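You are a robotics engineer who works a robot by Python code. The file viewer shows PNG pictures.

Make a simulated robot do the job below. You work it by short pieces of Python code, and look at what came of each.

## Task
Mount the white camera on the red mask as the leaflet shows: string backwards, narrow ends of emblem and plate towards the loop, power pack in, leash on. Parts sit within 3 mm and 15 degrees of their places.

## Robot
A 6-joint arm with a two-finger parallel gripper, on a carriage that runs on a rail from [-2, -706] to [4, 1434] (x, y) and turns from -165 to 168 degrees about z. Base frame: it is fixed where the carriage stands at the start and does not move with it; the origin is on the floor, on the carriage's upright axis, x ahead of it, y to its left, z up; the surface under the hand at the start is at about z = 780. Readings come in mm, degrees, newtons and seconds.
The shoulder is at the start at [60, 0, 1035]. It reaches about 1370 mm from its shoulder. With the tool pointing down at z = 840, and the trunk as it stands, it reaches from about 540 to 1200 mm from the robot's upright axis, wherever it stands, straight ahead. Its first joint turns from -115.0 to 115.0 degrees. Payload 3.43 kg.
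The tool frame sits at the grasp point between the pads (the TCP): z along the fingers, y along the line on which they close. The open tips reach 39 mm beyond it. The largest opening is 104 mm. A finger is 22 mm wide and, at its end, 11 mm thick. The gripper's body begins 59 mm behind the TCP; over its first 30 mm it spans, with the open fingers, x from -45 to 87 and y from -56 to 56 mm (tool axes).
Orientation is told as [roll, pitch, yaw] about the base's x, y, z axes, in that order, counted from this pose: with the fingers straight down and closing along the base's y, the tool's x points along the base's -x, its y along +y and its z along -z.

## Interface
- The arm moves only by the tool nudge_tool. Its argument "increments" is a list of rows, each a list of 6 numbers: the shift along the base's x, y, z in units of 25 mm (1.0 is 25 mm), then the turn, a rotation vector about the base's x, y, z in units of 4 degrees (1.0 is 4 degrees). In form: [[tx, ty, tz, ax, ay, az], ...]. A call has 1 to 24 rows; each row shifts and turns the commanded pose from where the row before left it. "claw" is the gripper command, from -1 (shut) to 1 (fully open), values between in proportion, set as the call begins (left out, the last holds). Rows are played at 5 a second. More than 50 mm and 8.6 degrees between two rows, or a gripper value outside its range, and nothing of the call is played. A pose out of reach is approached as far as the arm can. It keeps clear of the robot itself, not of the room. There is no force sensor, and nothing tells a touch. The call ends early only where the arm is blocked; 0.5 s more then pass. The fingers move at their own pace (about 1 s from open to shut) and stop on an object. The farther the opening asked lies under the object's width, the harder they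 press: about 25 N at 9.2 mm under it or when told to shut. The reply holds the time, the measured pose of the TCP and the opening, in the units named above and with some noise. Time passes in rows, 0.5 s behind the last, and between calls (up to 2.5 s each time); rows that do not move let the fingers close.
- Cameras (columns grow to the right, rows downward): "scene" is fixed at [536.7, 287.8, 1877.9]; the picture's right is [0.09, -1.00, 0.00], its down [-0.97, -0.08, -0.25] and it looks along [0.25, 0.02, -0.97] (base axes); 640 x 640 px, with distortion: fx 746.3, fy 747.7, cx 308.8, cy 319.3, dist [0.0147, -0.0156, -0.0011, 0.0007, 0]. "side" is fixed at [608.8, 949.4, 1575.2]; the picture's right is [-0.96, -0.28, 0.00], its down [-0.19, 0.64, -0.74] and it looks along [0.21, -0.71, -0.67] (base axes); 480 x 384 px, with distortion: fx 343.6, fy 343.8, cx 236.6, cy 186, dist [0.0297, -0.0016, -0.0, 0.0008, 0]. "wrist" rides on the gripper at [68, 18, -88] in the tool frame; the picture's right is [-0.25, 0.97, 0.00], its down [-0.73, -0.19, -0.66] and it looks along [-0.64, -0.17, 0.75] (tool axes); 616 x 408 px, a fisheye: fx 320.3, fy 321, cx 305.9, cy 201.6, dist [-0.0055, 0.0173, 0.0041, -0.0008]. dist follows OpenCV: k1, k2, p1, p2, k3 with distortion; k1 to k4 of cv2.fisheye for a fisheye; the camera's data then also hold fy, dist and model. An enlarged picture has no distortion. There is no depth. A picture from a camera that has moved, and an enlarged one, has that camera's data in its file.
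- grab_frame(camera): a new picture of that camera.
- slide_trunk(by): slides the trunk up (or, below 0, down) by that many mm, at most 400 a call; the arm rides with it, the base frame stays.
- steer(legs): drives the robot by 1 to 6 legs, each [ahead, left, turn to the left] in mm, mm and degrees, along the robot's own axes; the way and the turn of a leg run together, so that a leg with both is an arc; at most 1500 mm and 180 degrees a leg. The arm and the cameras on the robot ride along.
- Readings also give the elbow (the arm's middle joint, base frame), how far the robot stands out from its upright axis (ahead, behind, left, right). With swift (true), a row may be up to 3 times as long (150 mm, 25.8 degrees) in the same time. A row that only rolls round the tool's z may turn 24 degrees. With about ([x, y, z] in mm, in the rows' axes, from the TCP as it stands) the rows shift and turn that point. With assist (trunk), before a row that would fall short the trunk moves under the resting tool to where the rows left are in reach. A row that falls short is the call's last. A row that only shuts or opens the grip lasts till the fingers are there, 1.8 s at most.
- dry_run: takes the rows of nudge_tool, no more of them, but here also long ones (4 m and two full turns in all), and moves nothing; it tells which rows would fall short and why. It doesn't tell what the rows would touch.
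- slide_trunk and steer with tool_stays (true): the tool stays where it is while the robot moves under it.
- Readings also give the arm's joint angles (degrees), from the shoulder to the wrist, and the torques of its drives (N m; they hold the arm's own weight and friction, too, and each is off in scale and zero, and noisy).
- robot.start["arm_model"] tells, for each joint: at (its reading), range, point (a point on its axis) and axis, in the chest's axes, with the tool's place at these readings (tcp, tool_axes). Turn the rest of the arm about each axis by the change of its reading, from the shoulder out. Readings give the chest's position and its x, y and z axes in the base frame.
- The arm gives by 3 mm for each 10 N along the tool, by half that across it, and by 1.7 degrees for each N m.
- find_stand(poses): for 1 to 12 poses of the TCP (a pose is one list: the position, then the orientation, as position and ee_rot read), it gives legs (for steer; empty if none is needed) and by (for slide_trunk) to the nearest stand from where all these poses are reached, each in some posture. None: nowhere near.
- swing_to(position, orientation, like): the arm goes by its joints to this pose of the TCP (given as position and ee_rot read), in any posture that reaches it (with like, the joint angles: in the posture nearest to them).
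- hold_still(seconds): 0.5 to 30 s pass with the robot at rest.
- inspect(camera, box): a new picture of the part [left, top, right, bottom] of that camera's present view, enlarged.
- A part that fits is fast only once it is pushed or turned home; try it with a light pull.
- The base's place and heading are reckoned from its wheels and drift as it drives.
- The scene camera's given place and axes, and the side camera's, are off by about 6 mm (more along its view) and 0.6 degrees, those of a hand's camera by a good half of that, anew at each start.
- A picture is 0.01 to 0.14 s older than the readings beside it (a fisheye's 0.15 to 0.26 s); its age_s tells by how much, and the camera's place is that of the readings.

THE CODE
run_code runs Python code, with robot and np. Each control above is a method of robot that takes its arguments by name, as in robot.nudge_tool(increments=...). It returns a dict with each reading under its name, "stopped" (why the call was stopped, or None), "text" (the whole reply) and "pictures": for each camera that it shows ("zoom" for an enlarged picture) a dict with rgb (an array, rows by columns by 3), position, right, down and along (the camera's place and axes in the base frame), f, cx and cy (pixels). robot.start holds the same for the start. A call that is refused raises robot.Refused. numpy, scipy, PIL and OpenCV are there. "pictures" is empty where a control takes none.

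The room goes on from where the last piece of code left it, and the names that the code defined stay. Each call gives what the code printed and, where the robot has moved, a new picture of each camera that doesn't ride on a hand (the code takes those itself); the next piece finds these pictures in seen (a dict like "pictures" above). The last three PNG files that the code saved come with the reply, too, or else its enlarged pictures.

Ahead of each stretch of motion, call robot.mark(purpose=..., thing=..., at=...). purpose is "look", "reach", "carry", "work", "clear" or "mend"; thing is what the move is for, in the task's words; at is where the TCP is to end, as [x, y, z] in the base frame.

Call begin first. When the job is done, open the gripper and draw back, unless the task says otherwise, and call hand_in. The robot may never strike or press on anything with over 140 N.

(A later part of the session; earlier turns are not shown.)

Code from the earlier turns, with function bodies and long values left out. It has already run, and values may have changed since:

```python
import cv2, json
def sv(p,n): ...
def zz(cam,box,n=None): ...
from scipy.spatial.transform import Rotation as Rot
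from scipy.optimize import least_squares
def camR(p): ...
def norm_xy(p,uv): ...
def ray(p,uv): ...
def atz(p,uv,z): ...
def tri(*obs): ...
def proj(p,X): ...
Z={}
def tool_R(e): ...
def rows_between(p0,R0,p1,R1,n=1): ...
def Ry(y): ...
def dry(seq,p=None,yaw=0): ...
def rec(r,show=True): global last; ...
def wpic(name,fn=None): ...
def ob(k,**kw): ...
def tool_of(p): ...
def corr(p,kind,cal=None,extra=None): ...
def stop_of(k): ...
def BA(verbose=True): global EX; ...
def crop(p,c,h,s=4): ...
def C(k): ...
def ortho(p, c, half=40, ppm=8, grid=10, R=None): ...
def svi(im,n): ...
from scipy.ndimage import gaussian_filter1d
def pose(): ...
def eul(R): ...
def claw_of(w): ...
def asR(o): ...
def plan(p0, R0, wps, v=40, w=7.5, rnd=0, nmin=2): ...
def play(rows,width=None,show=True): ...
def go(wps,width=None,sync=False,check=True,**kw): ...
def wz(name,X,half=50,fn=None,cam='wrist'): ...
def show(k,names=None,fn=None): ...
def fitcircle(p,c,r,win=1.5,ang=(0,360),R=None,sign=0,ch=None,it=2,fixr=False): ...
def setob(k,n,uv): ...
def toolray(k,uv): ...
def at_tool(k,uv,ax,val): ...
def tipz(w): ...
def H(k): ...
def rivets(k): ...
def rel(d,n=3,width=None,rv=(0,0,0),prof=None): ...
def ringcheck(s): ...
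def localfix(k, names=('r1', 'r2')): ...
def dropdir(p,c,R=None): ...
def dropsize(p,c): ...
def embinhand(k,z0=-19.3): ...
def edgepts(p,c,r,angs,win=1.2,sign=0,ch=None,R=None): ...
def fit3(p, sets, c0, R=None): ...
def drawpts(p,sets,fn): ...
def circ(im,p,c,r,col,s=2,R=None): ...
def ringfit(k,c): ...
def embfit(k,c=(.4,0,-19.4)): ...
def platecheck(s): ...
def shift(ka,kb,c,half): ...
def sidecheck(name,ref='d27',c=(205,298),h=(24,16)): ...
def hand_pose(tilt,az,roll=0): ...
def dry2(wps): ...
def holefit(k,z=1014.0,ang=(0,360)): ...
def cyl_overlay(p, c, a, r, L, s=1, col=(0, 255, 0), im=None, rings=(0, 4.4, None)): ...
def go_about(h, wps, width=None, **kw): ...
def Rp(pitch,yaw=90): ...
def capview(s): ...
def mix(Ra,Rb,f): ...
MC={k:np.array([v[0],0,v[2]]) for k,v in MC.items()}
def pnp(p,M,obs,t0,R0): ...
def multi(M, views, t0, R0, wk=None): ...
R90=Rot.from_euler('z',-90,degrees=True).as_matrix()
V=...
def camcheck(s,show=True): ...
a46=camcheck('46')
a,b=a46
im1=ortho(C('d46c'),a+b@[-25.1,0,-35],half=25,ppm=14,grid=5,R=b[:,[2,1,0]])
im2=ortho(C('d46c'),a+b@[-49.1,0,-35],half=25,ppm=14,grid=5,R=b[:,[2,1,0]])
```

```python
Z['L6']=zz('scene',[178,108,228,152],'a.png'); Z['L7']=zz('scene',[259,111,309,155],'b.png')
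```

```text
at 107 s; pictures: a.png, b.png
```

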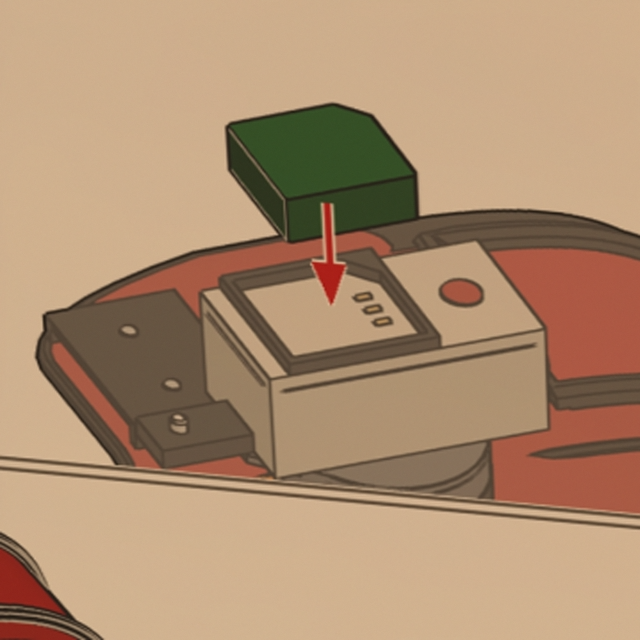

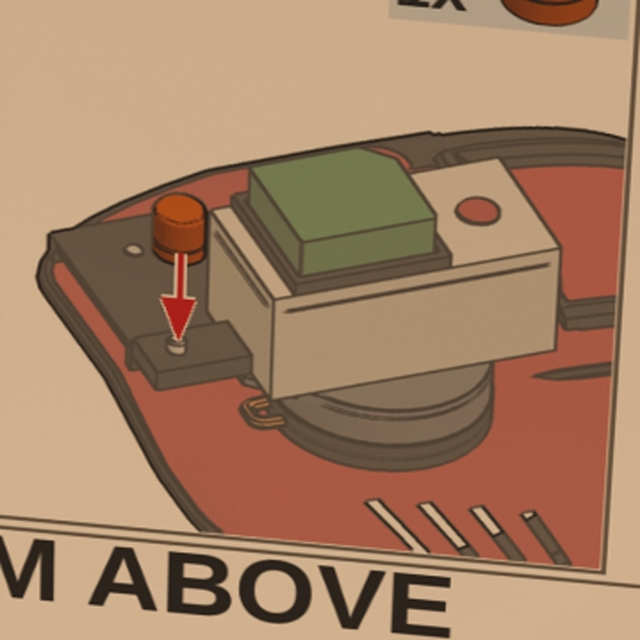

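```python
camP=dict(tBR=(-18,36,'t'),tBL=(18,36,'t'),tFL=(18,-36,'t'),tFR=(-18,-36,'t'),bBR=(-18,36,'b'),bFR=(-18,-36,'b'),btn=(0,-23,-2.95),g2=(0,0,-3.3),pin=(0,51.7,-29.85))
mskP=dict(r1=(63,34.2,1001.1),r2=(41,34.2,1001.05),k1=(74.7,49.9,1000.3),k2=(74.7,16.6,1000.3))
L6=dict(tBR=(270,380),tBL=(200,293),tFL=(476,240),tFR=(545,327),bBR=(276,477),bFR=(550,428),btn=(461,291),g2=(372,309),pin=(178,419),r1=(128,330),r2=(171,384),k1=(47,314),k2=(175,290))
L7=dict(tBR=(275,301),tBL=(209,213),tFL=(498,159),tFR=(560,248),bBR=(271,401),bFR=(556,349),btn=(478,211),pin=(177,345),r1=(134,250),k1=(50,232))
arcs7=[(26,1013.3,[(330,399),(395,408),(450,398),(480,379)]),(26.2,992.2,[(340,462),(400,470),(460,451)])]
def fitL(L,arcs=()):
    def Pj(x,X):
        X=np.atleast_2d(X); u=(X-[0,0,1030])@x[:6].reshape(2,3).T; w=1+u@x[8:10]*1e-4; return u/w[:,None]+x[6:8]
    def f(x):
        Zb,zt,zb=x[10:13]; out=[x[8:10]/.6,[(zt+3.5)/.5,(zb+38.7)/.7]]
        for n,uv in L.items():
            if n in camP: X,Y,z=camP[n]; X=[X,Y,Zb+{'t':zt,'b':zb}.get(z,z)]
            else: X=mskP[n]
            out.append(Pj(x,np.array(X,float))[0]-uv)
        th=np.linspace(0,2*np.pi,3000)
        for r,z,pts in arcs:
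            c=Pj(x,np.c_[r*np.cos(th),r*np.sin(th),np.full(len(th),z)]); c0=Pj(x,np.array([0,0,z]))[0]
            for q in pts:
                i=np.linalg.norm(c-q,axis=1).argmin(); tg=c[(i+1)%len(c)]-c[i-1]; tg/=np.linalg.norm(tg); out.append([tg[0]*(q-c[i])[1]-tg[1]*(q-c[i])[0]])
        return np.concatenate(out)
    s=least_squares(f,[-1.9,-3.8,0,-2.4,.7,-2.8,370,380,0,0,1057,-3.5,-38.7]); return s.x[10:],np.abs(s.fun).max(),np.sqrt(np.diag(np.linalg.inv(s.jac.T@s.jac)))[10]
print(fitL(L6)); print(fitL(L7)); print(fitL(L7,arcs7))
```

```text
(array([1058.41,   -3.71,  -39.23]), np.float64(1.3138925287683492), np.float64(0.9120783183468345))
(array([1055.54,   -3.65,  -38.36]), np.float64(1.510960079712902), np.float64(1.016166723746394))
(array([1109.74,   -2.44,  -30.14]), np.float64(35.6980183221836), np.float64(1.0308503073850914))
at 107 s; pictures: none, as the robot has not moved
```

```python
from scipy.ndimage import map_coordinates
def Pj(x,X):
    X=np.atleast_2d(X); u=(X-[0,0,1030])@x[:6].reshape(2,3).T; w=1+u@x[8:10]*1e-4; return u/w[:,None]+x[6:8]
def fitL2(L,arcs=(),x0=None,usemask=True):
    def f(x):
        Zb,zt,zb=x[10:13]; out=[x[8:10]/.6,[(zt+3.5)/.5,(zb+38.7)/.7,(Zb-1057)/20]]
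        for n,uv in L.items():
            if n in camP: X,Y,z=camP[n]; X=[X,Y,Zb+{'t':zt,'b':zb}.get(z,z)]
            elif usemask: X=mskP[n]
            else: continue
            out.append(Pj(x,np.array(X,float))[0]-uv)
        th=np.radians(np.linspace(90,270,400))
        for r,z,pts in arcs:
            c=Pj(x,np.c_[r*np.cos(th),r*np.sin(th),np.full(len(th),z)]); i0,i1=c[:,0].argmin(),c[:,0].argmax(); c=c[i0:i1+1]
            out.append([np.interp(q[0],c[:,0],c[:,1])-q[1] for q in pts])
        return np.concatenate(out)
    s=least_squares(f,x0 if x0 is not None else [-1.9,-3.8,0,-2.4,.7,-2.8,370,380,0,0,1057,-3.5,-38.7]); return s.x,np.abs(s.fun).max()
x7,e=fitL2(L7); print(x7,e)
im=cv2.resize(Z['L7']['rgb'],None,fx=2,fy=2,interpolation=cv2.INTER_CUBIC); th=np.radians(np.linspace(90,270,40))
for r,z in[(26,1013.3),(26.1,1001.6),(26.2,992.2)]:
    for u,v in Pj(x7,np.c_[r*np.cos(th),r*np.sin(th),np.full(len(th),z)]): cv2.circle(im,(int(2*u+1),int(2*v+1)),1,(0,255,0),-1)
svi(im[620:1000,440:1180],'a.png')
for um in(True,False):
    x,e=fitL2(L7,arcs7,x7,um); print(x[10:],e)
    x,e=fitL2(L7,arcs7[:1],x7,um); print(x[10:],e)
```

```text
[  -1.74   -3.98    0.09   -2.45    0.74   -2.9   383.65  294.08    0.13    0.48 1055.54   -3.65  -38.36] 1.5099045628114425
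[1055.73   -3.58  -38.54] 2.000560431255451
[1055.6    -3.61  -38.48] 1.8969822815264479
[1055.87   -3.62  -38.6 ] 1.6996503844849258
[1055.78   -3.64  -38.57] 1.6027809305574579
at 107 s; pictures: a.png
```

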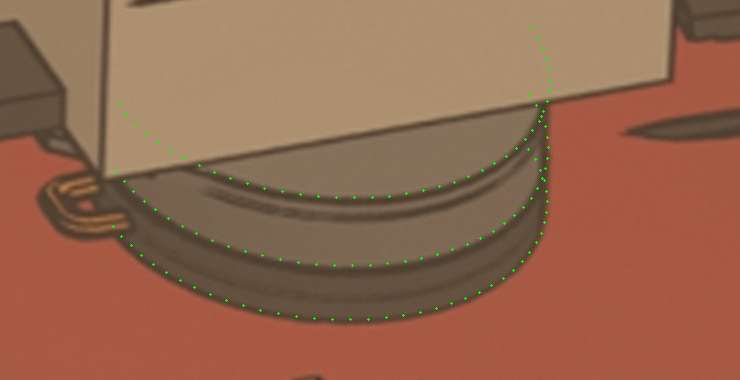

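```python
robot.mark(purpose='mend',thing='white camera',at=[790.4,142,1062])
play([[0,0,3/25,0,0,0],[0,-.2/25,2.6/25,0,0,-.3/4],[0,-.3/25,0,0,0,0],[0]*6])
a48=camcheck('48')
```

```text
t 108.5 pos [791.4, 141.3, 1064.2] rot [-1.1, 0.1, -90.9] w 35.9 stop None 
  q [16.2, 32.5, 0.0, 105.9, 0.4, 42.6, 99.6] tq [4.12, -47.2, 1.22, -9.44, -0.68, -0.17, -0.31]
  cam-pose [ 791.    141.15 1065.18] [ -1.04  -0.03 -91.11] lag(cmd-is) [ 1.62  1.49 -2.04] [-0.29  0.37 -0.38]
bay [ 790.45  152.99 1058.17] [ 0.39 -0.18 -0.82] 0.5 foot [ 790.43  142.38 1015.59] pin [ 791.13  194.   1028.6 ]
slip px [-0.06  0.11]
at 109 s; pictures: scene, side, a.png, b.png, c.png
```

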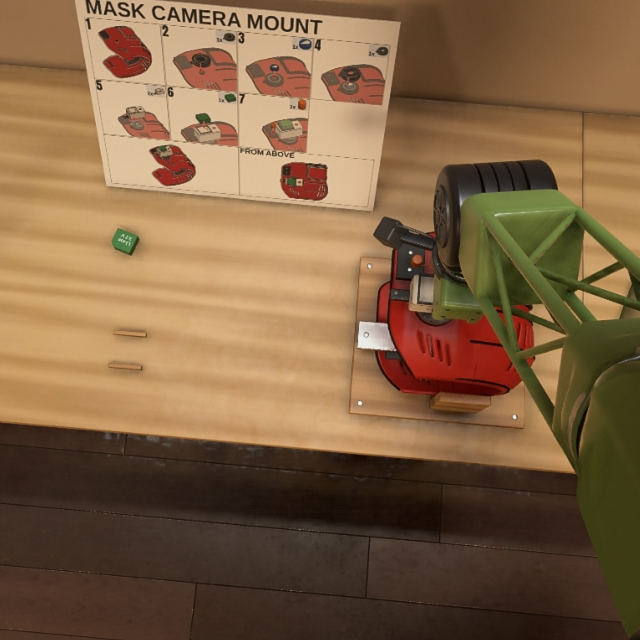

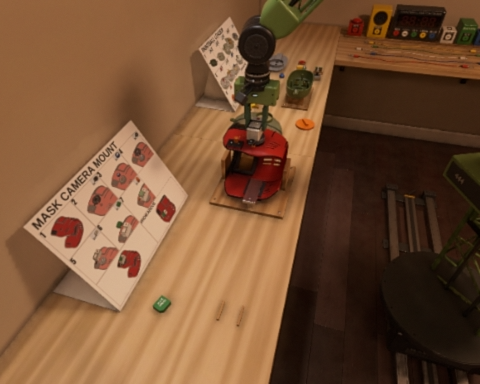

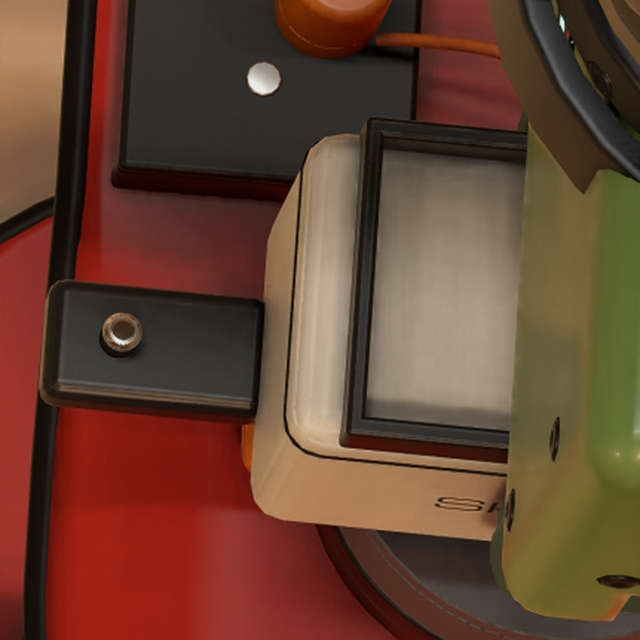

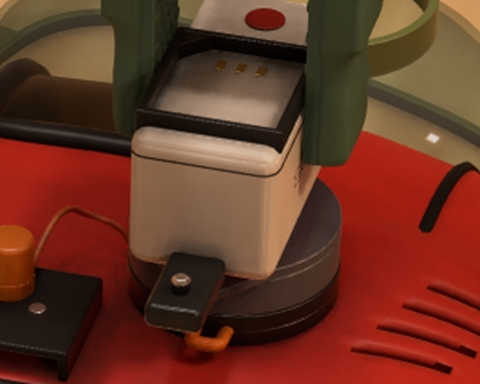

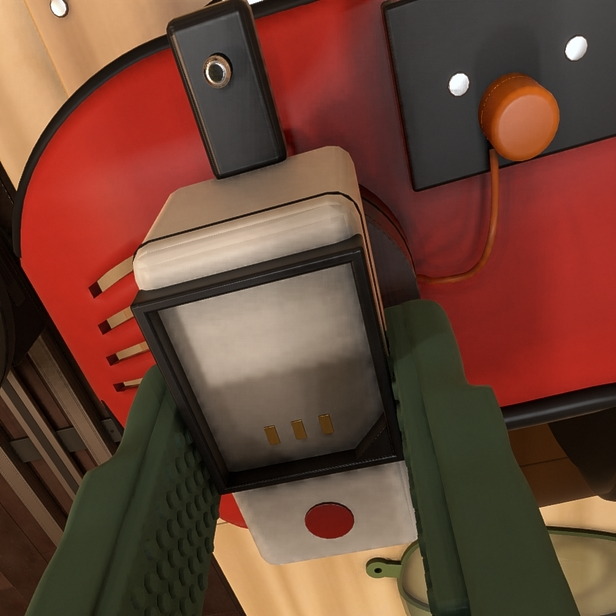

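```python
def stackpos(s):
    k='s'+s; return near('s45',k,(335,560),25,30)-(335,560), near('d45b','d'+s+'b',(300,320),18,20)-(300,320)
for s in('46','47','48'): print(s,stackpos(s))
play([[0,.7/25,0,0,0,0],[0,.7/25,0,0,0,0],[0]*6])
a49=camcheck('49'); print(stackpos('49'))
```

```text
46 (array([ 0.04, -0.15]), array([-0.31, -0.06]))
47 (array([ 0.04, -0.15]), array([-0.35, -0.07]))
48 (array([ 2.93, -2.88]), array([-2.94,  0.04]))
t 109.2 pos [791.7, 141.7, 1064.2] rot [-1.0, -0.1, -90.9] w 35.9 stop None 
  q [16.1, 32.5, 0.0, 105.9, 0.1, 42.6, 99.8] tq [2.3, -47.99, 0.91, -9.86, 0.02, -0.24, -0.35]
  cam-pose [ 789.66  141.45 1065.01] [ -1.02  -0.22 -91.08] lag(cmd-is) [ 2.95  2.59 -1.87] [-0.1  0.4 -0.4]
bay [ 790.77  153.21 1058.1 ] [ 0.32 -0.19 -0.83] 0.3 foot [ 790.76  142.55 1015.54] pin [ 791.46  194.18 1028.48]
slip px [-0.07  0.09]
(array([ 2.02, -5.1 ]), array([-3.8 ,  0.07]))
at 109 s; pictures: scene, side, a.png, b.png, c.png
```

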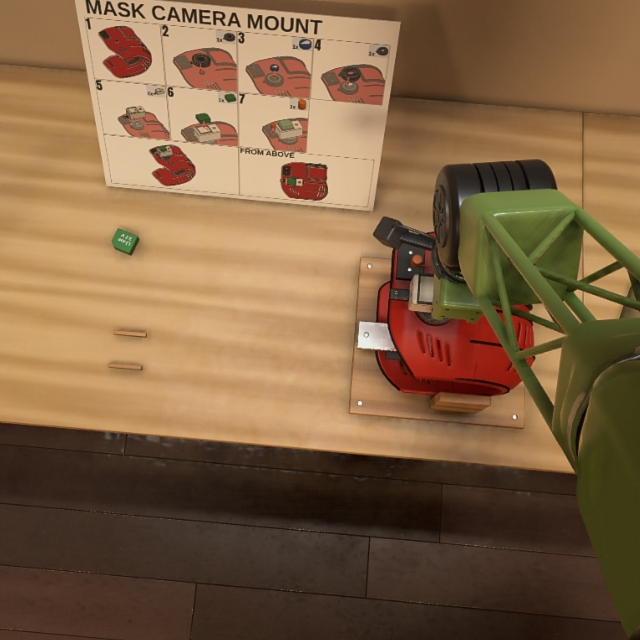

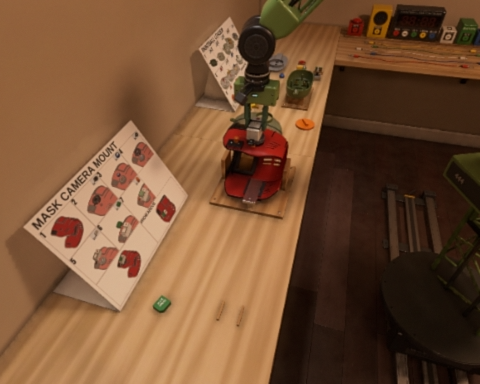

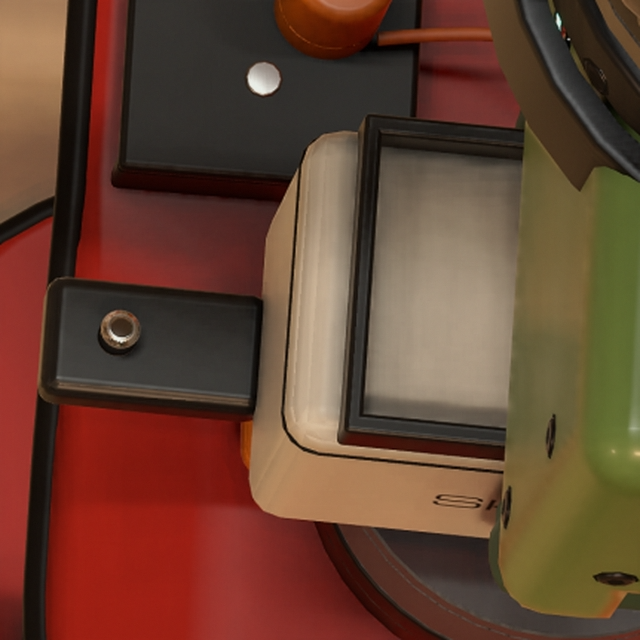

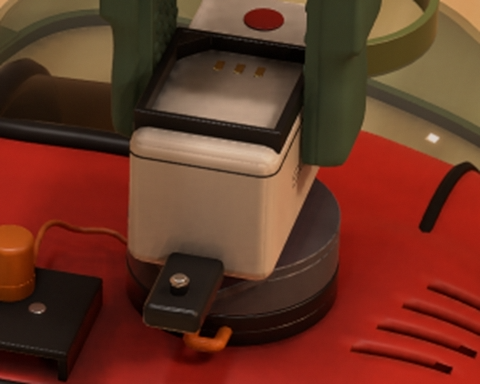

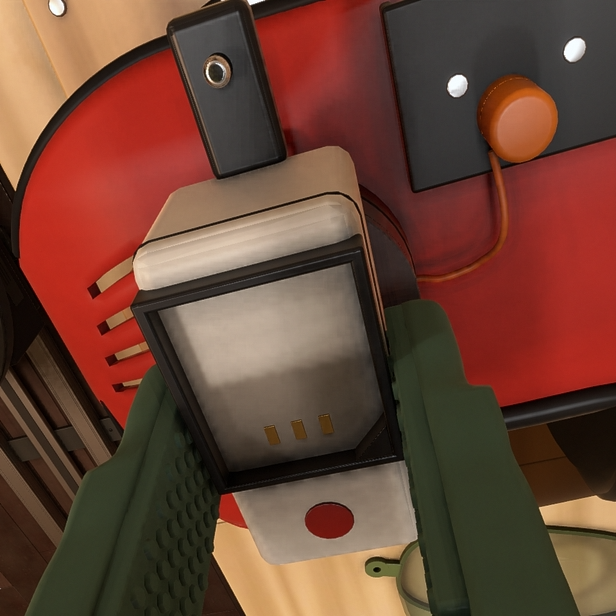

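```python
def heights(s):
    Z['d'+s+'b']=zz('side',[240,117,272,150],'b.png')
    return 'pin',near('d49b','d'+s+'b',(179,282),15,25)-(179,282),'loop',near('d49b','d'+s+'b',(214,340),13,20)-(214,340)
for i,dz in enumerate([2.2,1.2,1.0]):
    play([[0,0,dz/25,0,0,0],[0]*6]); h=heights('50'); print(h)
    if h[1][1]<-1.5 or last['joint torques'][1]<-55.3: break
```

```text
t 109.7 pos [789.7, 141.9, 1065.1] rot [-0.9, -0.4, -91.1] w 35.9 stop None 
  q [16.0, 32.4, 0.0, 106.0, -0.1, 42.6, 100.1] tq [1.18, -50.72, 0.76, -10.51, -0.03, 0.2, -0.35]
  cam-pose [ 789.95  142.17 1066.  ] [ -1.13  -0.27 -91.03] lag(cmd-is) [ 2.66  1.87 -0.66] [-0.06  0.29 -0.45]
('pin', array([3.15, 0.07]), 'loop', array([ 2.91, -0.09]))
t 110.2 pos [791.2, 141.6, 1065.2] rot [-1.1, -0.3, -91.0] w 35.9 stop None 
  q [16.0, 32.4, 0.0, 105.9, -0.2, 42.9, 100.2] tq [0.84, -51.99, 1.15, -11.32, 0.06, 0.04, -0.48]
  cam-pose [ 790.42  142.51 1067.13] [ -1.14  -0.46 -91.13] lag(cmd-is) [ 2.2   1.53 -0.59] [ 0.14  0.27 -0.36]
('pin', array([ 2.7 , -1.67]), 'loop', array([ 2.89, -1.81]))
at 110 s; pictures: scene, side, b.png
```

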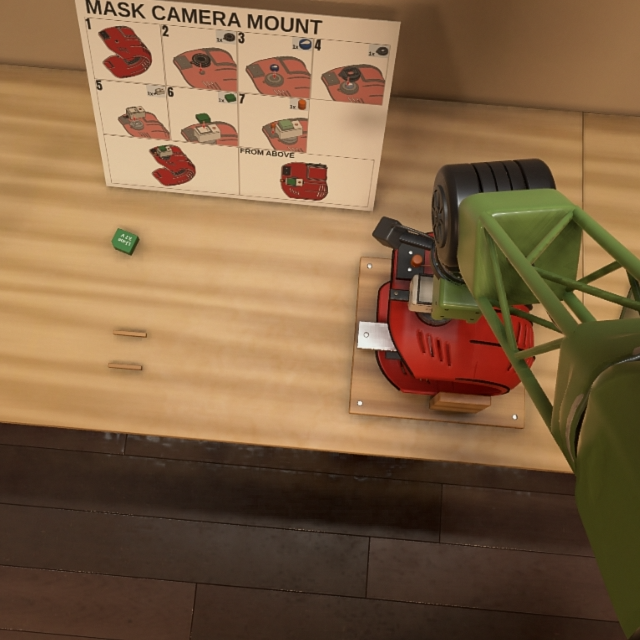

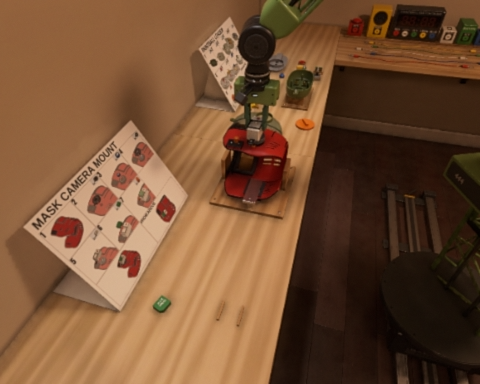

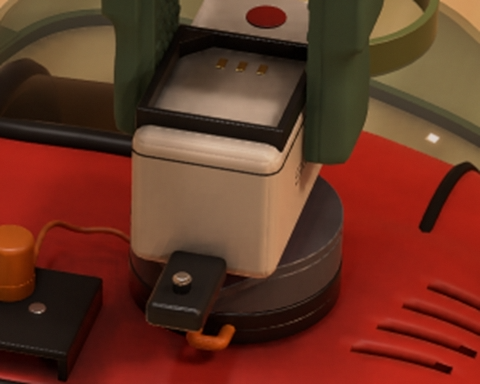

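```python
a50=camcheck('50'); print(stackpos('50'))
robot.mark(purpose='work',thing='white camera',at=[790.4,142,1062])
play([[0,0,-4/25,0,0,0],[0,0,-4/25,0,0,0],[0,0,-3/25,0,0,0],[0,0,-2.5/25,0,0,0],[0]*6,[0]*6])
a51=camcheck('51'); print(stackpos('51'))
```

```text
bay [ 790.17  153.52 1059.02] [ 0.08 -0.18 -0.72] 0.6 foot [ 790.17  142.68 1016.5 ] pin [ 790.78  194.37 1029.23]
slip px [-0.06  0.06]
(array([2.84, 0.27]), array([ 1.37, -2.99]))
t 111.5 pos [789.8, 141.5, 1065.2] rot [-0.8, -0.2, -91.0] w 35.9 stop None 
  q [16.0, 32.5, 0.0, 106.0, -0.1, 42.3, 100.1] tq [1.73, -32.17, 1.17, -1.29, 0.2, -0.17, -0.47]
  cam-pose [ 788.44  141.67 1064.83] [ -0.76  -0.4  -91.09] lag(cmd-is) [  4.17   2.37 -11.79] [ 0.09  0.65 -0.4 ]
bay [ 789.9   153.38 1057.83] [ 0.25 -0.25 -0.83] 0.7 foot [ 789.93  142.67 1015.28] pin [ 790.62  194.31 1028.16]
slip px [-0.35  0.28]
(array([1.01, 2.  ]), array([ 2.77, -0.08]))
at 112 s; pictures: scene, side, a.png, b.png, c.png
```

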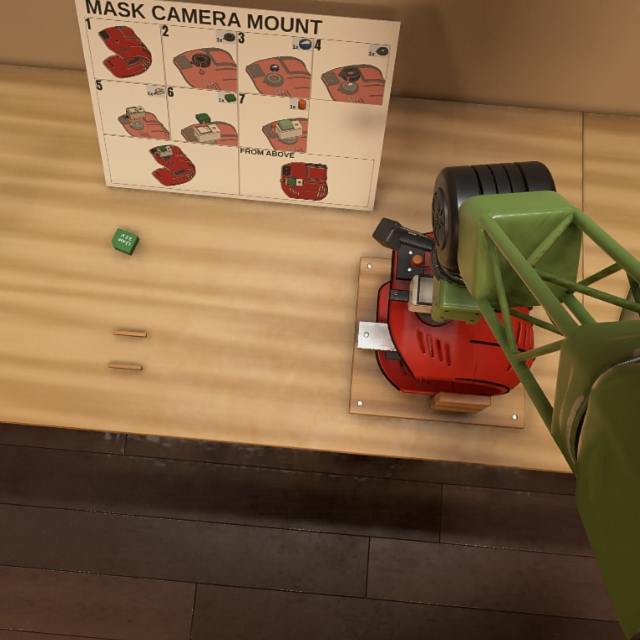

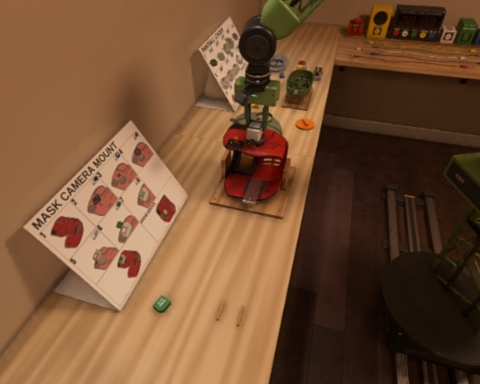

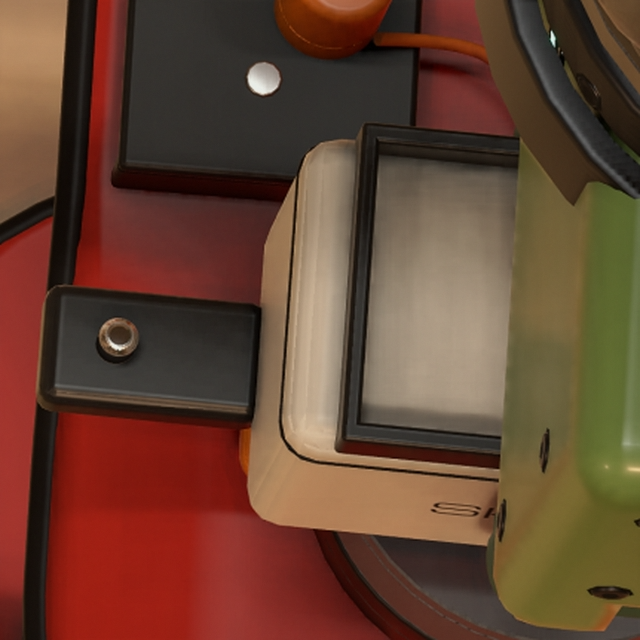

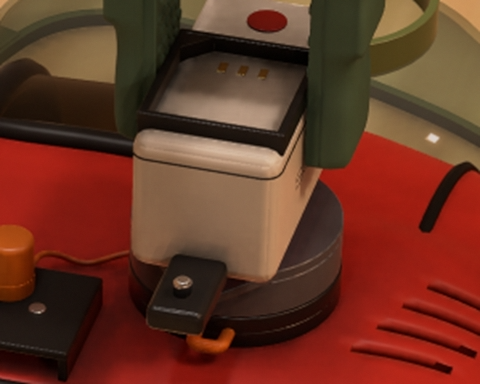

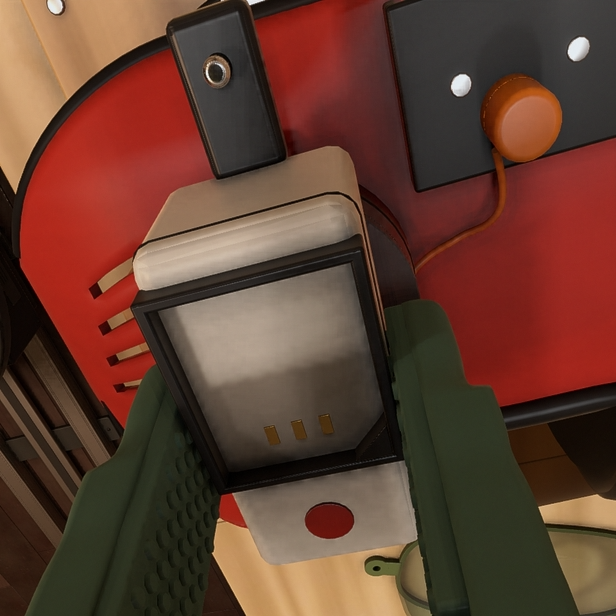

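```python
Z['d52']=zz('side',[244,126,270,150]); Z['s52']=zz('scene',[400,290,460,335])
a,b=a51
def rimfit(z0,r,views):
    sets=[]
    c=np.array([789.9,142.2,z0])
    for it in range(2):
        sets=[(C(k),edgepts(C(k),c,r,angs,win=win if it==0 else .7,sign=sg)) for k,angs,sg,win in views]
        def f(x):
            out=[]
            for p,uv in sets:
                D=np.c_[norm_xy(p,uv),np.ones(len(uv))]@camR(p).T; P=p['position']+D*((x[2]-p['position'][2])/D[:,2:]); out.append(np.hypot(P[:,0]-x[0],P[:,1]-x[1])-r)
            return np.concatenate(out)
        c=least_squares(f,c,loss='cauchy',f_scale=.15).x
    return c
for k,fn in(('d52','a.png'),('s52','b.png')):
    p=C(k); im=cv2.resize(p['rgb'],None,fx=2,fy=2,interpolation=cv2.INTER_CUBIC)
    for r,z,col in[(26,1013.3,(0,255,0)),(26.1,1001.6,(0,255,255)),(26.2,992.2,(255,255,0))]: circ(im,p,[789.9,142.2,z],r,col)
    for X in[(-25.1,y,-39) for y in np.linspace(-18,18,13)]+[(x,-18,-39) for x in np.linspace(-25.1,47,25)]:
        u,v=proj(p,a+b@np.array(X))[0]; cv2.circle(im,(int(2*u+1),int(2*v+1)),1,(255,0,255),-1)
    svi(im,fn)
svi(ortho(C('s43'),[790.2,142.2,1013.3],half=32,ppm=10),'c.png')
print(fitcircle(C('s43'),[790.2,142.2,1013.3],26,win=1,ang=(-90,50)),fitcircle(C('s43'),[790.2,142.2,992.2],26.2,win=1,ang=(130,215),fixr=True))
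print(fitcircle(C('d36'),[790.2,142.2,1013.3],26,win=1.5,ang=(-160,-60),fixr=True),fitcircle(C('d34'),[790.2,142.2,1013.3],26,win=1.5,ang=(-180,0)))
```

```text
(array([ 790.3 ,  142.45, 1013.3 ]), np.float64(25.885478812923388), 0.0016681680418741962) (array([789.98, 142.55, 992.2 ]), np.float64(26.200016293986497), 0.006416000229485519)
(array([ 790.36,  141.93, 1013.3 ]), np.float64(26.000060694447413), 0.05180424338952605) (array([ 790.35,  142.1 , 1013.3 ]), np.float64(26.149938121360222), 0.10092994141216494)
at 112 s; pictures: a.png, b.png, c.png
```

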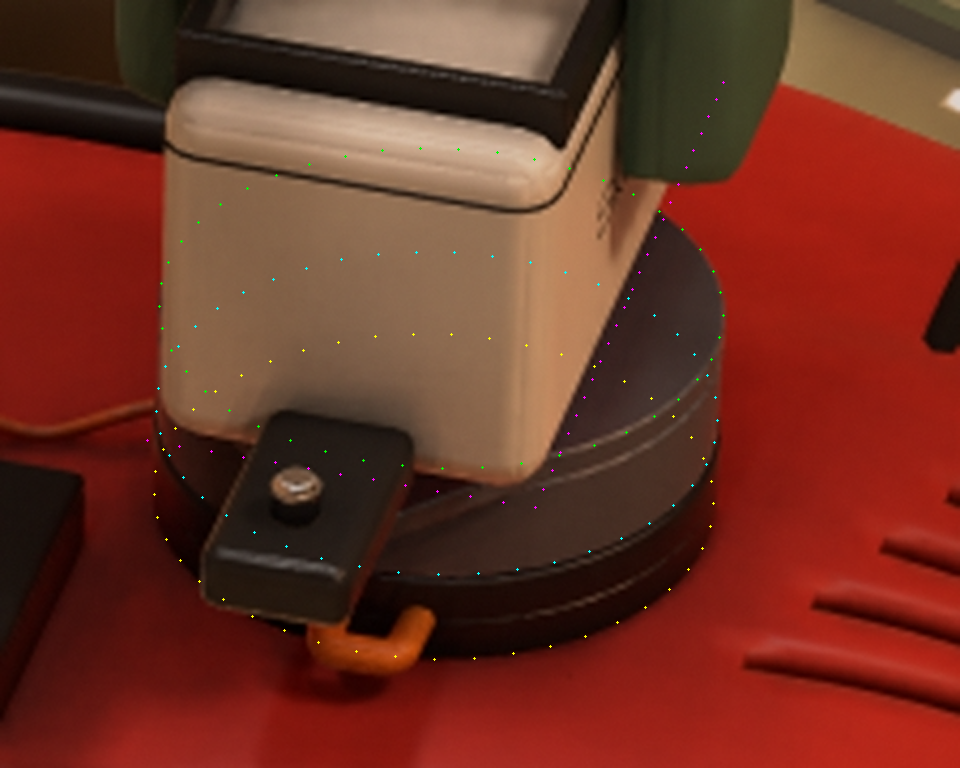

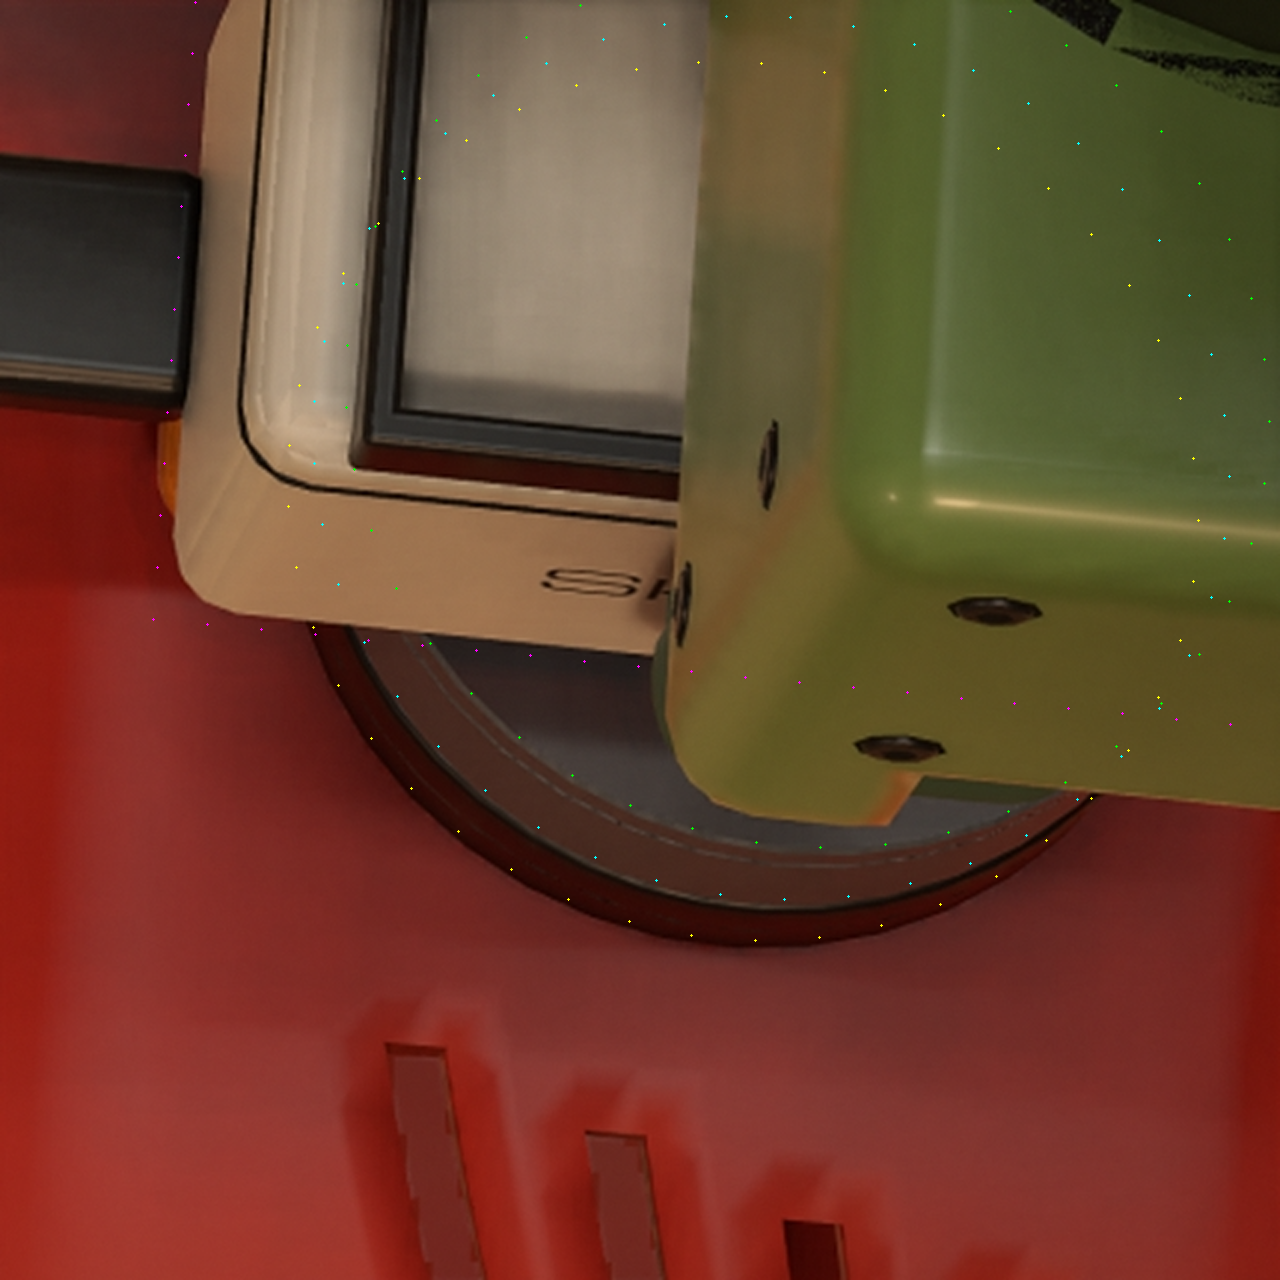

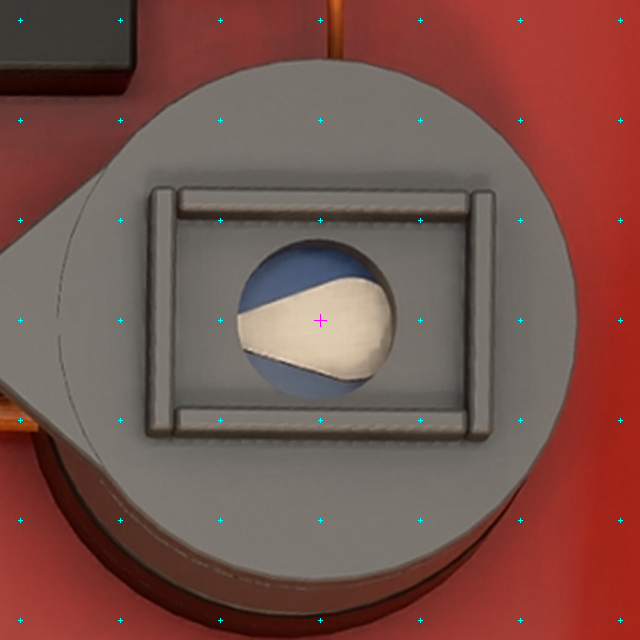

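```python
x6,e=fitL2(L6); print(x6,e)
def draw(k,x,fn,box):
    im=cv2.resize(Z[k]['rgb'],None,fx=2,fy=2,interpolation=cv2.INTER_CUBIC); th=np.radians(np.linspace(90,270,40))
    for r,z in[(26,1013.3),(26.1,1001.6),(26.2,992.2)]:
        for u,v in Pj(x,np.c_[r*np.cos(th),r*np.sin(th),np.full(len(th),z)]): cv2.circle(im,(int(2*u+1),int(2*v+1)),1,(0,255,0),-1)
    for n,(X,Y,z) in camP.items():
        u,v=Pj(x,np.array([X,Y,x[10]+{'t':x[11],'b':x[12]}.get(z,z)],float))[0]; cv2.circle(im,(int(2*u+1),int(2*v+1)),2,(255,0,255),-1)
    for n,X in mskP.items():
        u,v=Pj(x,np.array(X,float))[0]; cv2.circle(im,(int(2*u+1),int(2*v+1)),2,(0,255,255),-1)
    svi(im[box[1]:box[3],box[0]:box[2]],fn)
draw('L6',x6,'a.png',(60,440,1160,1040)); draw('L7',x7,'b.png',(60,280,1160,980))
Z['L8']=zz('scene',[146,138,182,168],'c.png')
```

```text
[  -1.92   -3.83   -0.15   -2.44    0.72   -2.77  376.33  378.55   -0.05    0.16 1058.41   -3.71  -39.23] 1.3132437302043627
at 112 s; pictures: a.png, b.png, c.png
```

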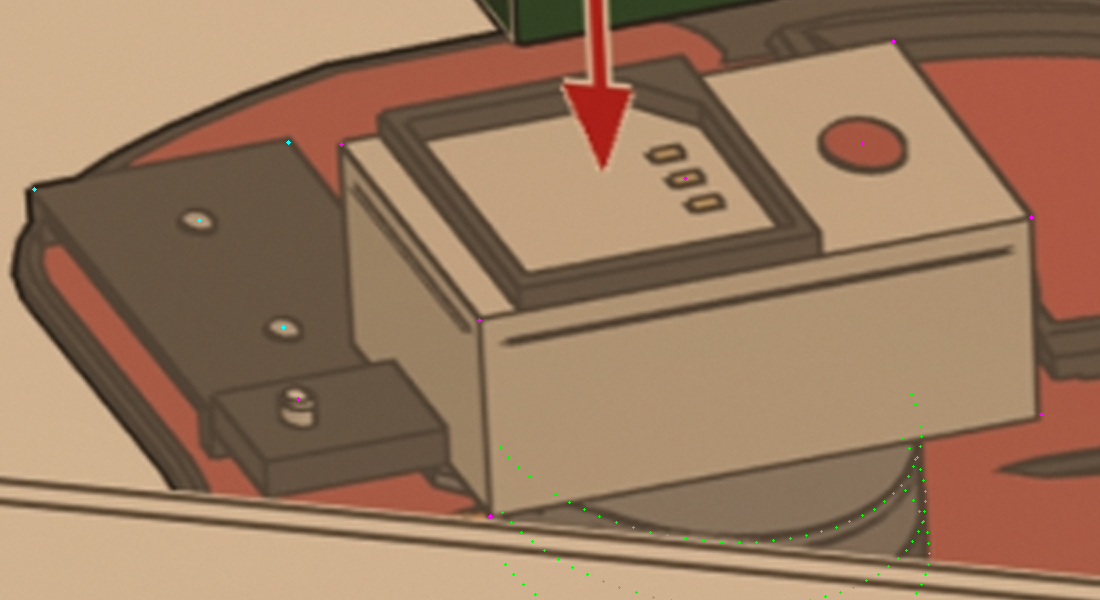

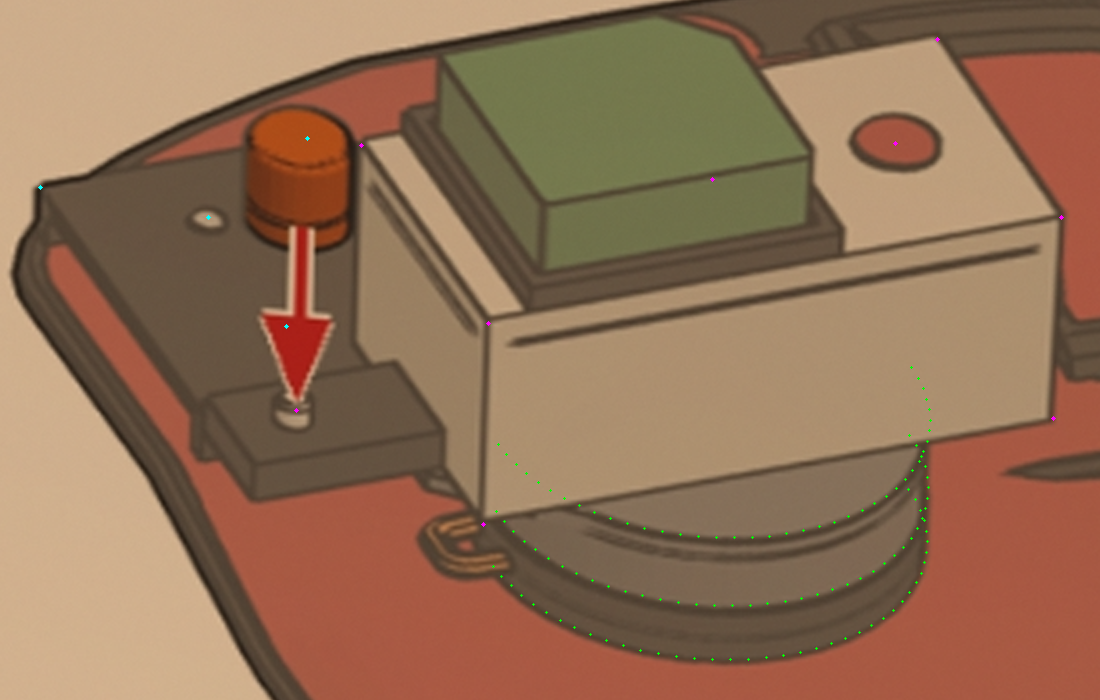

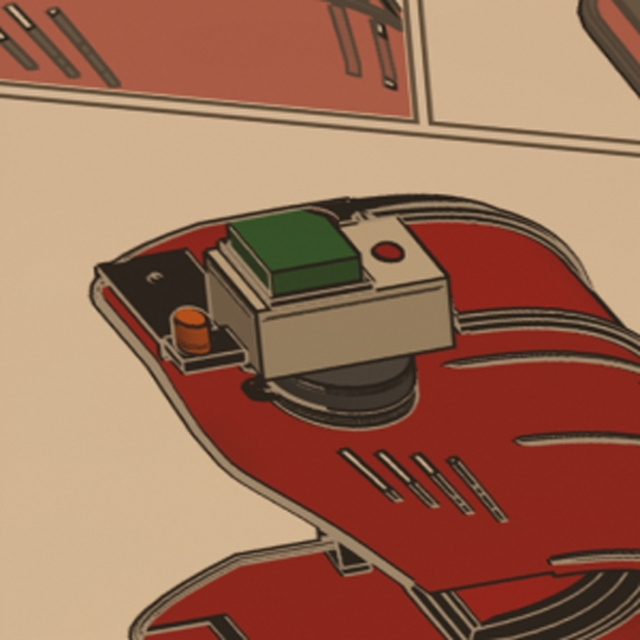

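```python
from scipy.signal import find_peaks
for k,us in(('L6',(400,430,455)),('L7',(370,400,430,455))):
    g=cv2.cvtColor(Z[k]['rgb'],cv2.COLOR_RGB2GRAY).astype(float)
    for u in us:
        pr=gaussian_filter1d(g[:,u-1:u+2].mean(1),.8); pk,_=find_peaks(-pr,prominence=5); pk=[round(i+(pr[i-1]-pr[i+1])/2/(pr[i-1]-2*pr[i]+pr[i+1]),1) for i in pk if 230<i<520]
        print(k,u,[float(v) for v in pk])
A=cv2.resize(Z['L6']['rgb'][400:510,230:580],None,fx=2.6,fy=2.6,interpolation=cv2.INTER_CUBIC); B_=cv2.resize(Z['L7']['rgb'][322:482,230:580],None,fx=2.6,fy=2.6,interpolation=cv2.INTER_CUBIC)
svi(np.vstack([A,B_]),'a.png')
```

```text
L6 400 [249.3, 287.0, 297.4, 306.1, 338.2, 343.7, 353.9, 369.5, 456.1, 487.7, 494.5, 504.9]
L6 430 [231.7, 246.6, 325.4, 338.1, 348.5, 363.8, 450.6, 485.8, 497.1, 507.7]
L6 455 [230.8, 241.8, 279.9, 302.9, 345.1, 359.4, 446.2, 478.3, 486.3, 499.7, 510.0]
L7 370 [264.3, 270.4, 280.8, 296.2, 382.9, 408.8, 416.8, 444.1, 457.8, 468.5, 498.9, 507.5]
L7 400 [259.1, 264.9, 275.7, 290.8, 377.7, 410.4, 418.5, 445.4, 459.5, 469.6]
L7 430 [253.4, 259.6, 269.9, 285.4, 372.2, 407.3, 415.2, 442.3, 455.6, 466.1, 502.3, 518.6]
L7 455 [266.7, 281.0, 367.9, 399.9, 407.8, 434.5, 447.4, 458.1]
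at 112 s; pictures: a.png
```

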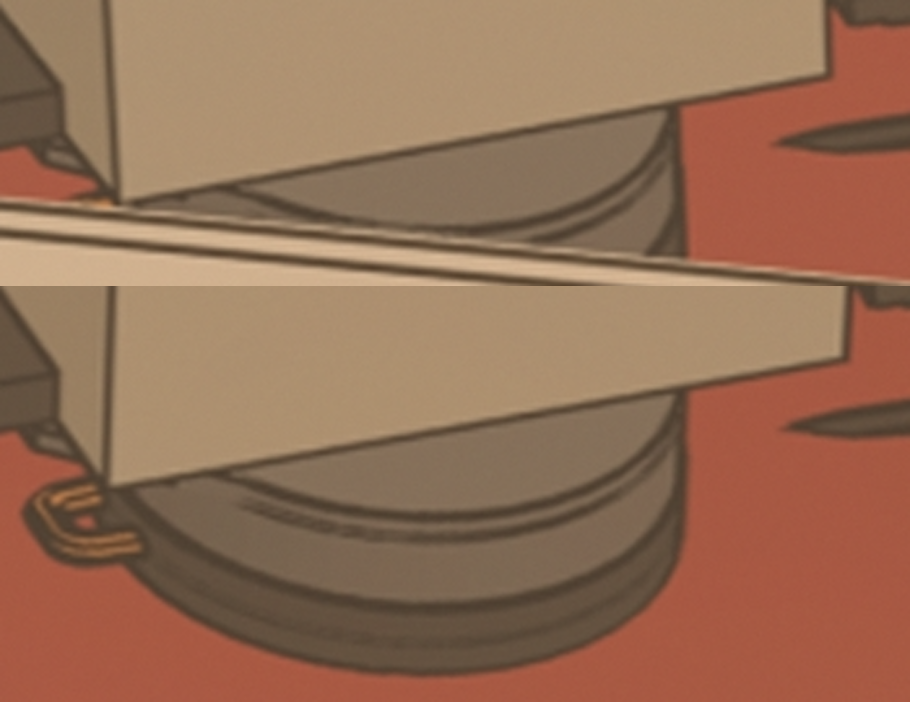

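```python
sc=C('s43'); p0s=corr(robot.start['pictures']['scene'],'s'); p0d=corr(robot.start['pictures']['side'],'d')
Z['sL1']=zz('scene',[355,5,415,65]); Z['sL2']=zz('scene',[85,160,145,220]); Z['dL1']=zz('side',[15,200,65,250]); 
cor={'TR':((401,21),(131,121)),'BR':((374,211),(188,197)),'BL':((106,187),(120,311)),'TL':((74.5,-3),(25,230))}
LP={n:tri((p0s,a),(p0d,b)) for n,(a,b) in cor.items()}; print(LP)
Pts=np.array([LP[n][0] for n in('TR','BR','BL')]); ux=Pts[1]-Pts[2]; ux/=np.linalg.norm(ux); uy=Pts[1]-Pts[0]; uy-=ux*(uy@ux); uy/=np.linalg.norm(uy); nrm=np.cross(ux,uy); print(ux,uy,np.degrees(np.arcsin(-uy[2])))
def onleaf(k,uv):
    o,d=ray(C(k),uv); P=o+d*((Pts[1]-o)@nrm)/(d@nrm); return np.array([(P-Pts[1])@ux,(P-Pts[1])@uy])
# check: circles in the top view must come out round
print('side lengths',np.linalg.norm(Pts[1]-Pts[2]),np.linalg.norm(Pts[1]-Pts[0]))
def fitortho(k,L,arcs,persp=False):
    Q={n:onleaf(k,uv) for n,uv in L.items()}; A=[(r,z,np.array([onleaf(k,q) for q in pts])) for r,z,pts in arcs]
    def P2(x,X):
        X=np.atleast_2d(X)-[0,0,1030]; az,el=np.radians(x[:2]); v=np.array([np.cos(az)*np.cos(el),np.sin(az)*np.cos(el),np.sin(el)]); r=np.array([-np.sin(az),np.cos(az),0]); u=np.cross(v,r)
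        w=1-(X@v)*x[9]*1e-3; q=np.c_[X@r,-(X@u)*x[10]]*x[2]/w[:,None]; c,s=np.cos(x[11]),np.sin(x[11]); return q@np.array([[c,s],[-s,c]])+x[3:5]
    def f(x):
        Zb,zt,zb=x[5:8]; out=[[(zt+3.5)/.5,(zb+39)/3,x[8],x[9]/(1. if persp else .001),(x[10]-1)/.012,x[11]/.01]]
        for n,q in Q.items():
            if n in camP: X,Y,z=camP[n]; X=[X,Y,Zb+{'t':zt,'b':zb}.get(z,z)]
            else: X=mskP[n]
            out.append((P2(x,np.array(X,float))[0]-q)/.13)
        th=np.radians(np.linspace(70,250,400))
        for r,z,pts in A:
            c=P2(x,np.c_[r*np.cos(th),r*np.sin(th),np.full(len(th),z)]); c=c[c[:,0].argmin():c[:,0].argmax()+1]; out.append((np.interp(pts[:,0],c[:,0],c[:,1])-pts[:,1])/.1)
        return np.concatenate(out)
    c=Q['btn']; s=least_squares(f,[156,42,.5,c[0]-10,c[1]+10,1057,-3.5,-39,0,0,1,0],loss='soft_l1'); return s.x,round(s.cost,1)
L7b=dict(L7); L7b.pop('pin'); L7b['tBR']=(274.5,298.5)
a7=[(26,1013.3,[(370,408.8),(400,410.4),(430,407.3),(455,399.9)]),(26.2,992.2,[(370,468.5),(400,469.6),(430,466.1),(455,458.1)])]; a6=[(26,1013.3,[(400,487.7),(430,485.8),(455,478.3)])]
for pr in(False,True):
    print(fitortho('L6',L6,a6,pr)); print(fitortho('L7',L7b,a7,pr))
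```

```text
{'TR': (array([1145.17,  209.3 , 1042.76]), [2.3, 2.3]), 'BR': (array([997.32, 209.72, 776.2 ]), [1.2, 1.2]), 'BL': (array([997.89, 631.95, 789.29]), [1.2, 1.2]), 'TL': (array([1147.15,  630.44, 1040.12]), [0.2, 0.2])}
[-0.   -1.   -0.03] [-0.49  0.03 -0.87] 60.92495017632659
side lengths 422.43369240011725 304.8164764865775
Traceback (most recent call last):
  File "code107", line 12, in fitortho
    Q={n:onleaf(k,uv) for n,uv in L.items()}; A=[(r,z,np.array([onleaf(k,q) for q in pts])) for r,z,pts in arcs]
         ~~~~~~^^^^^^
  File "code107", line 8, in onleaf
    o,d=ray(C(k),uv); P=o+d*((Pts[1]-o)@nrm)/(d@nrm); return np.array([(P-Pts[1])@ux,(P-Pts[1])@uy])
            ~^^^
  File "code18", line 6, in C
    return corr(p,k[0],extra=EX.get(stop_of(k)) if k[0]=='w' else None)
  File "code17", line 22, in corr
    c=(cal or CAL)[kind]; R=camR(p); q=dict(p); pos=np.array(p['position'],float)
      ~~~~~~~~~~~~^^^^^^
KeyError: 'L'
at 112 s; pictures: 490_zoom.png, 491_zoom.png, 492_zoom.png
```

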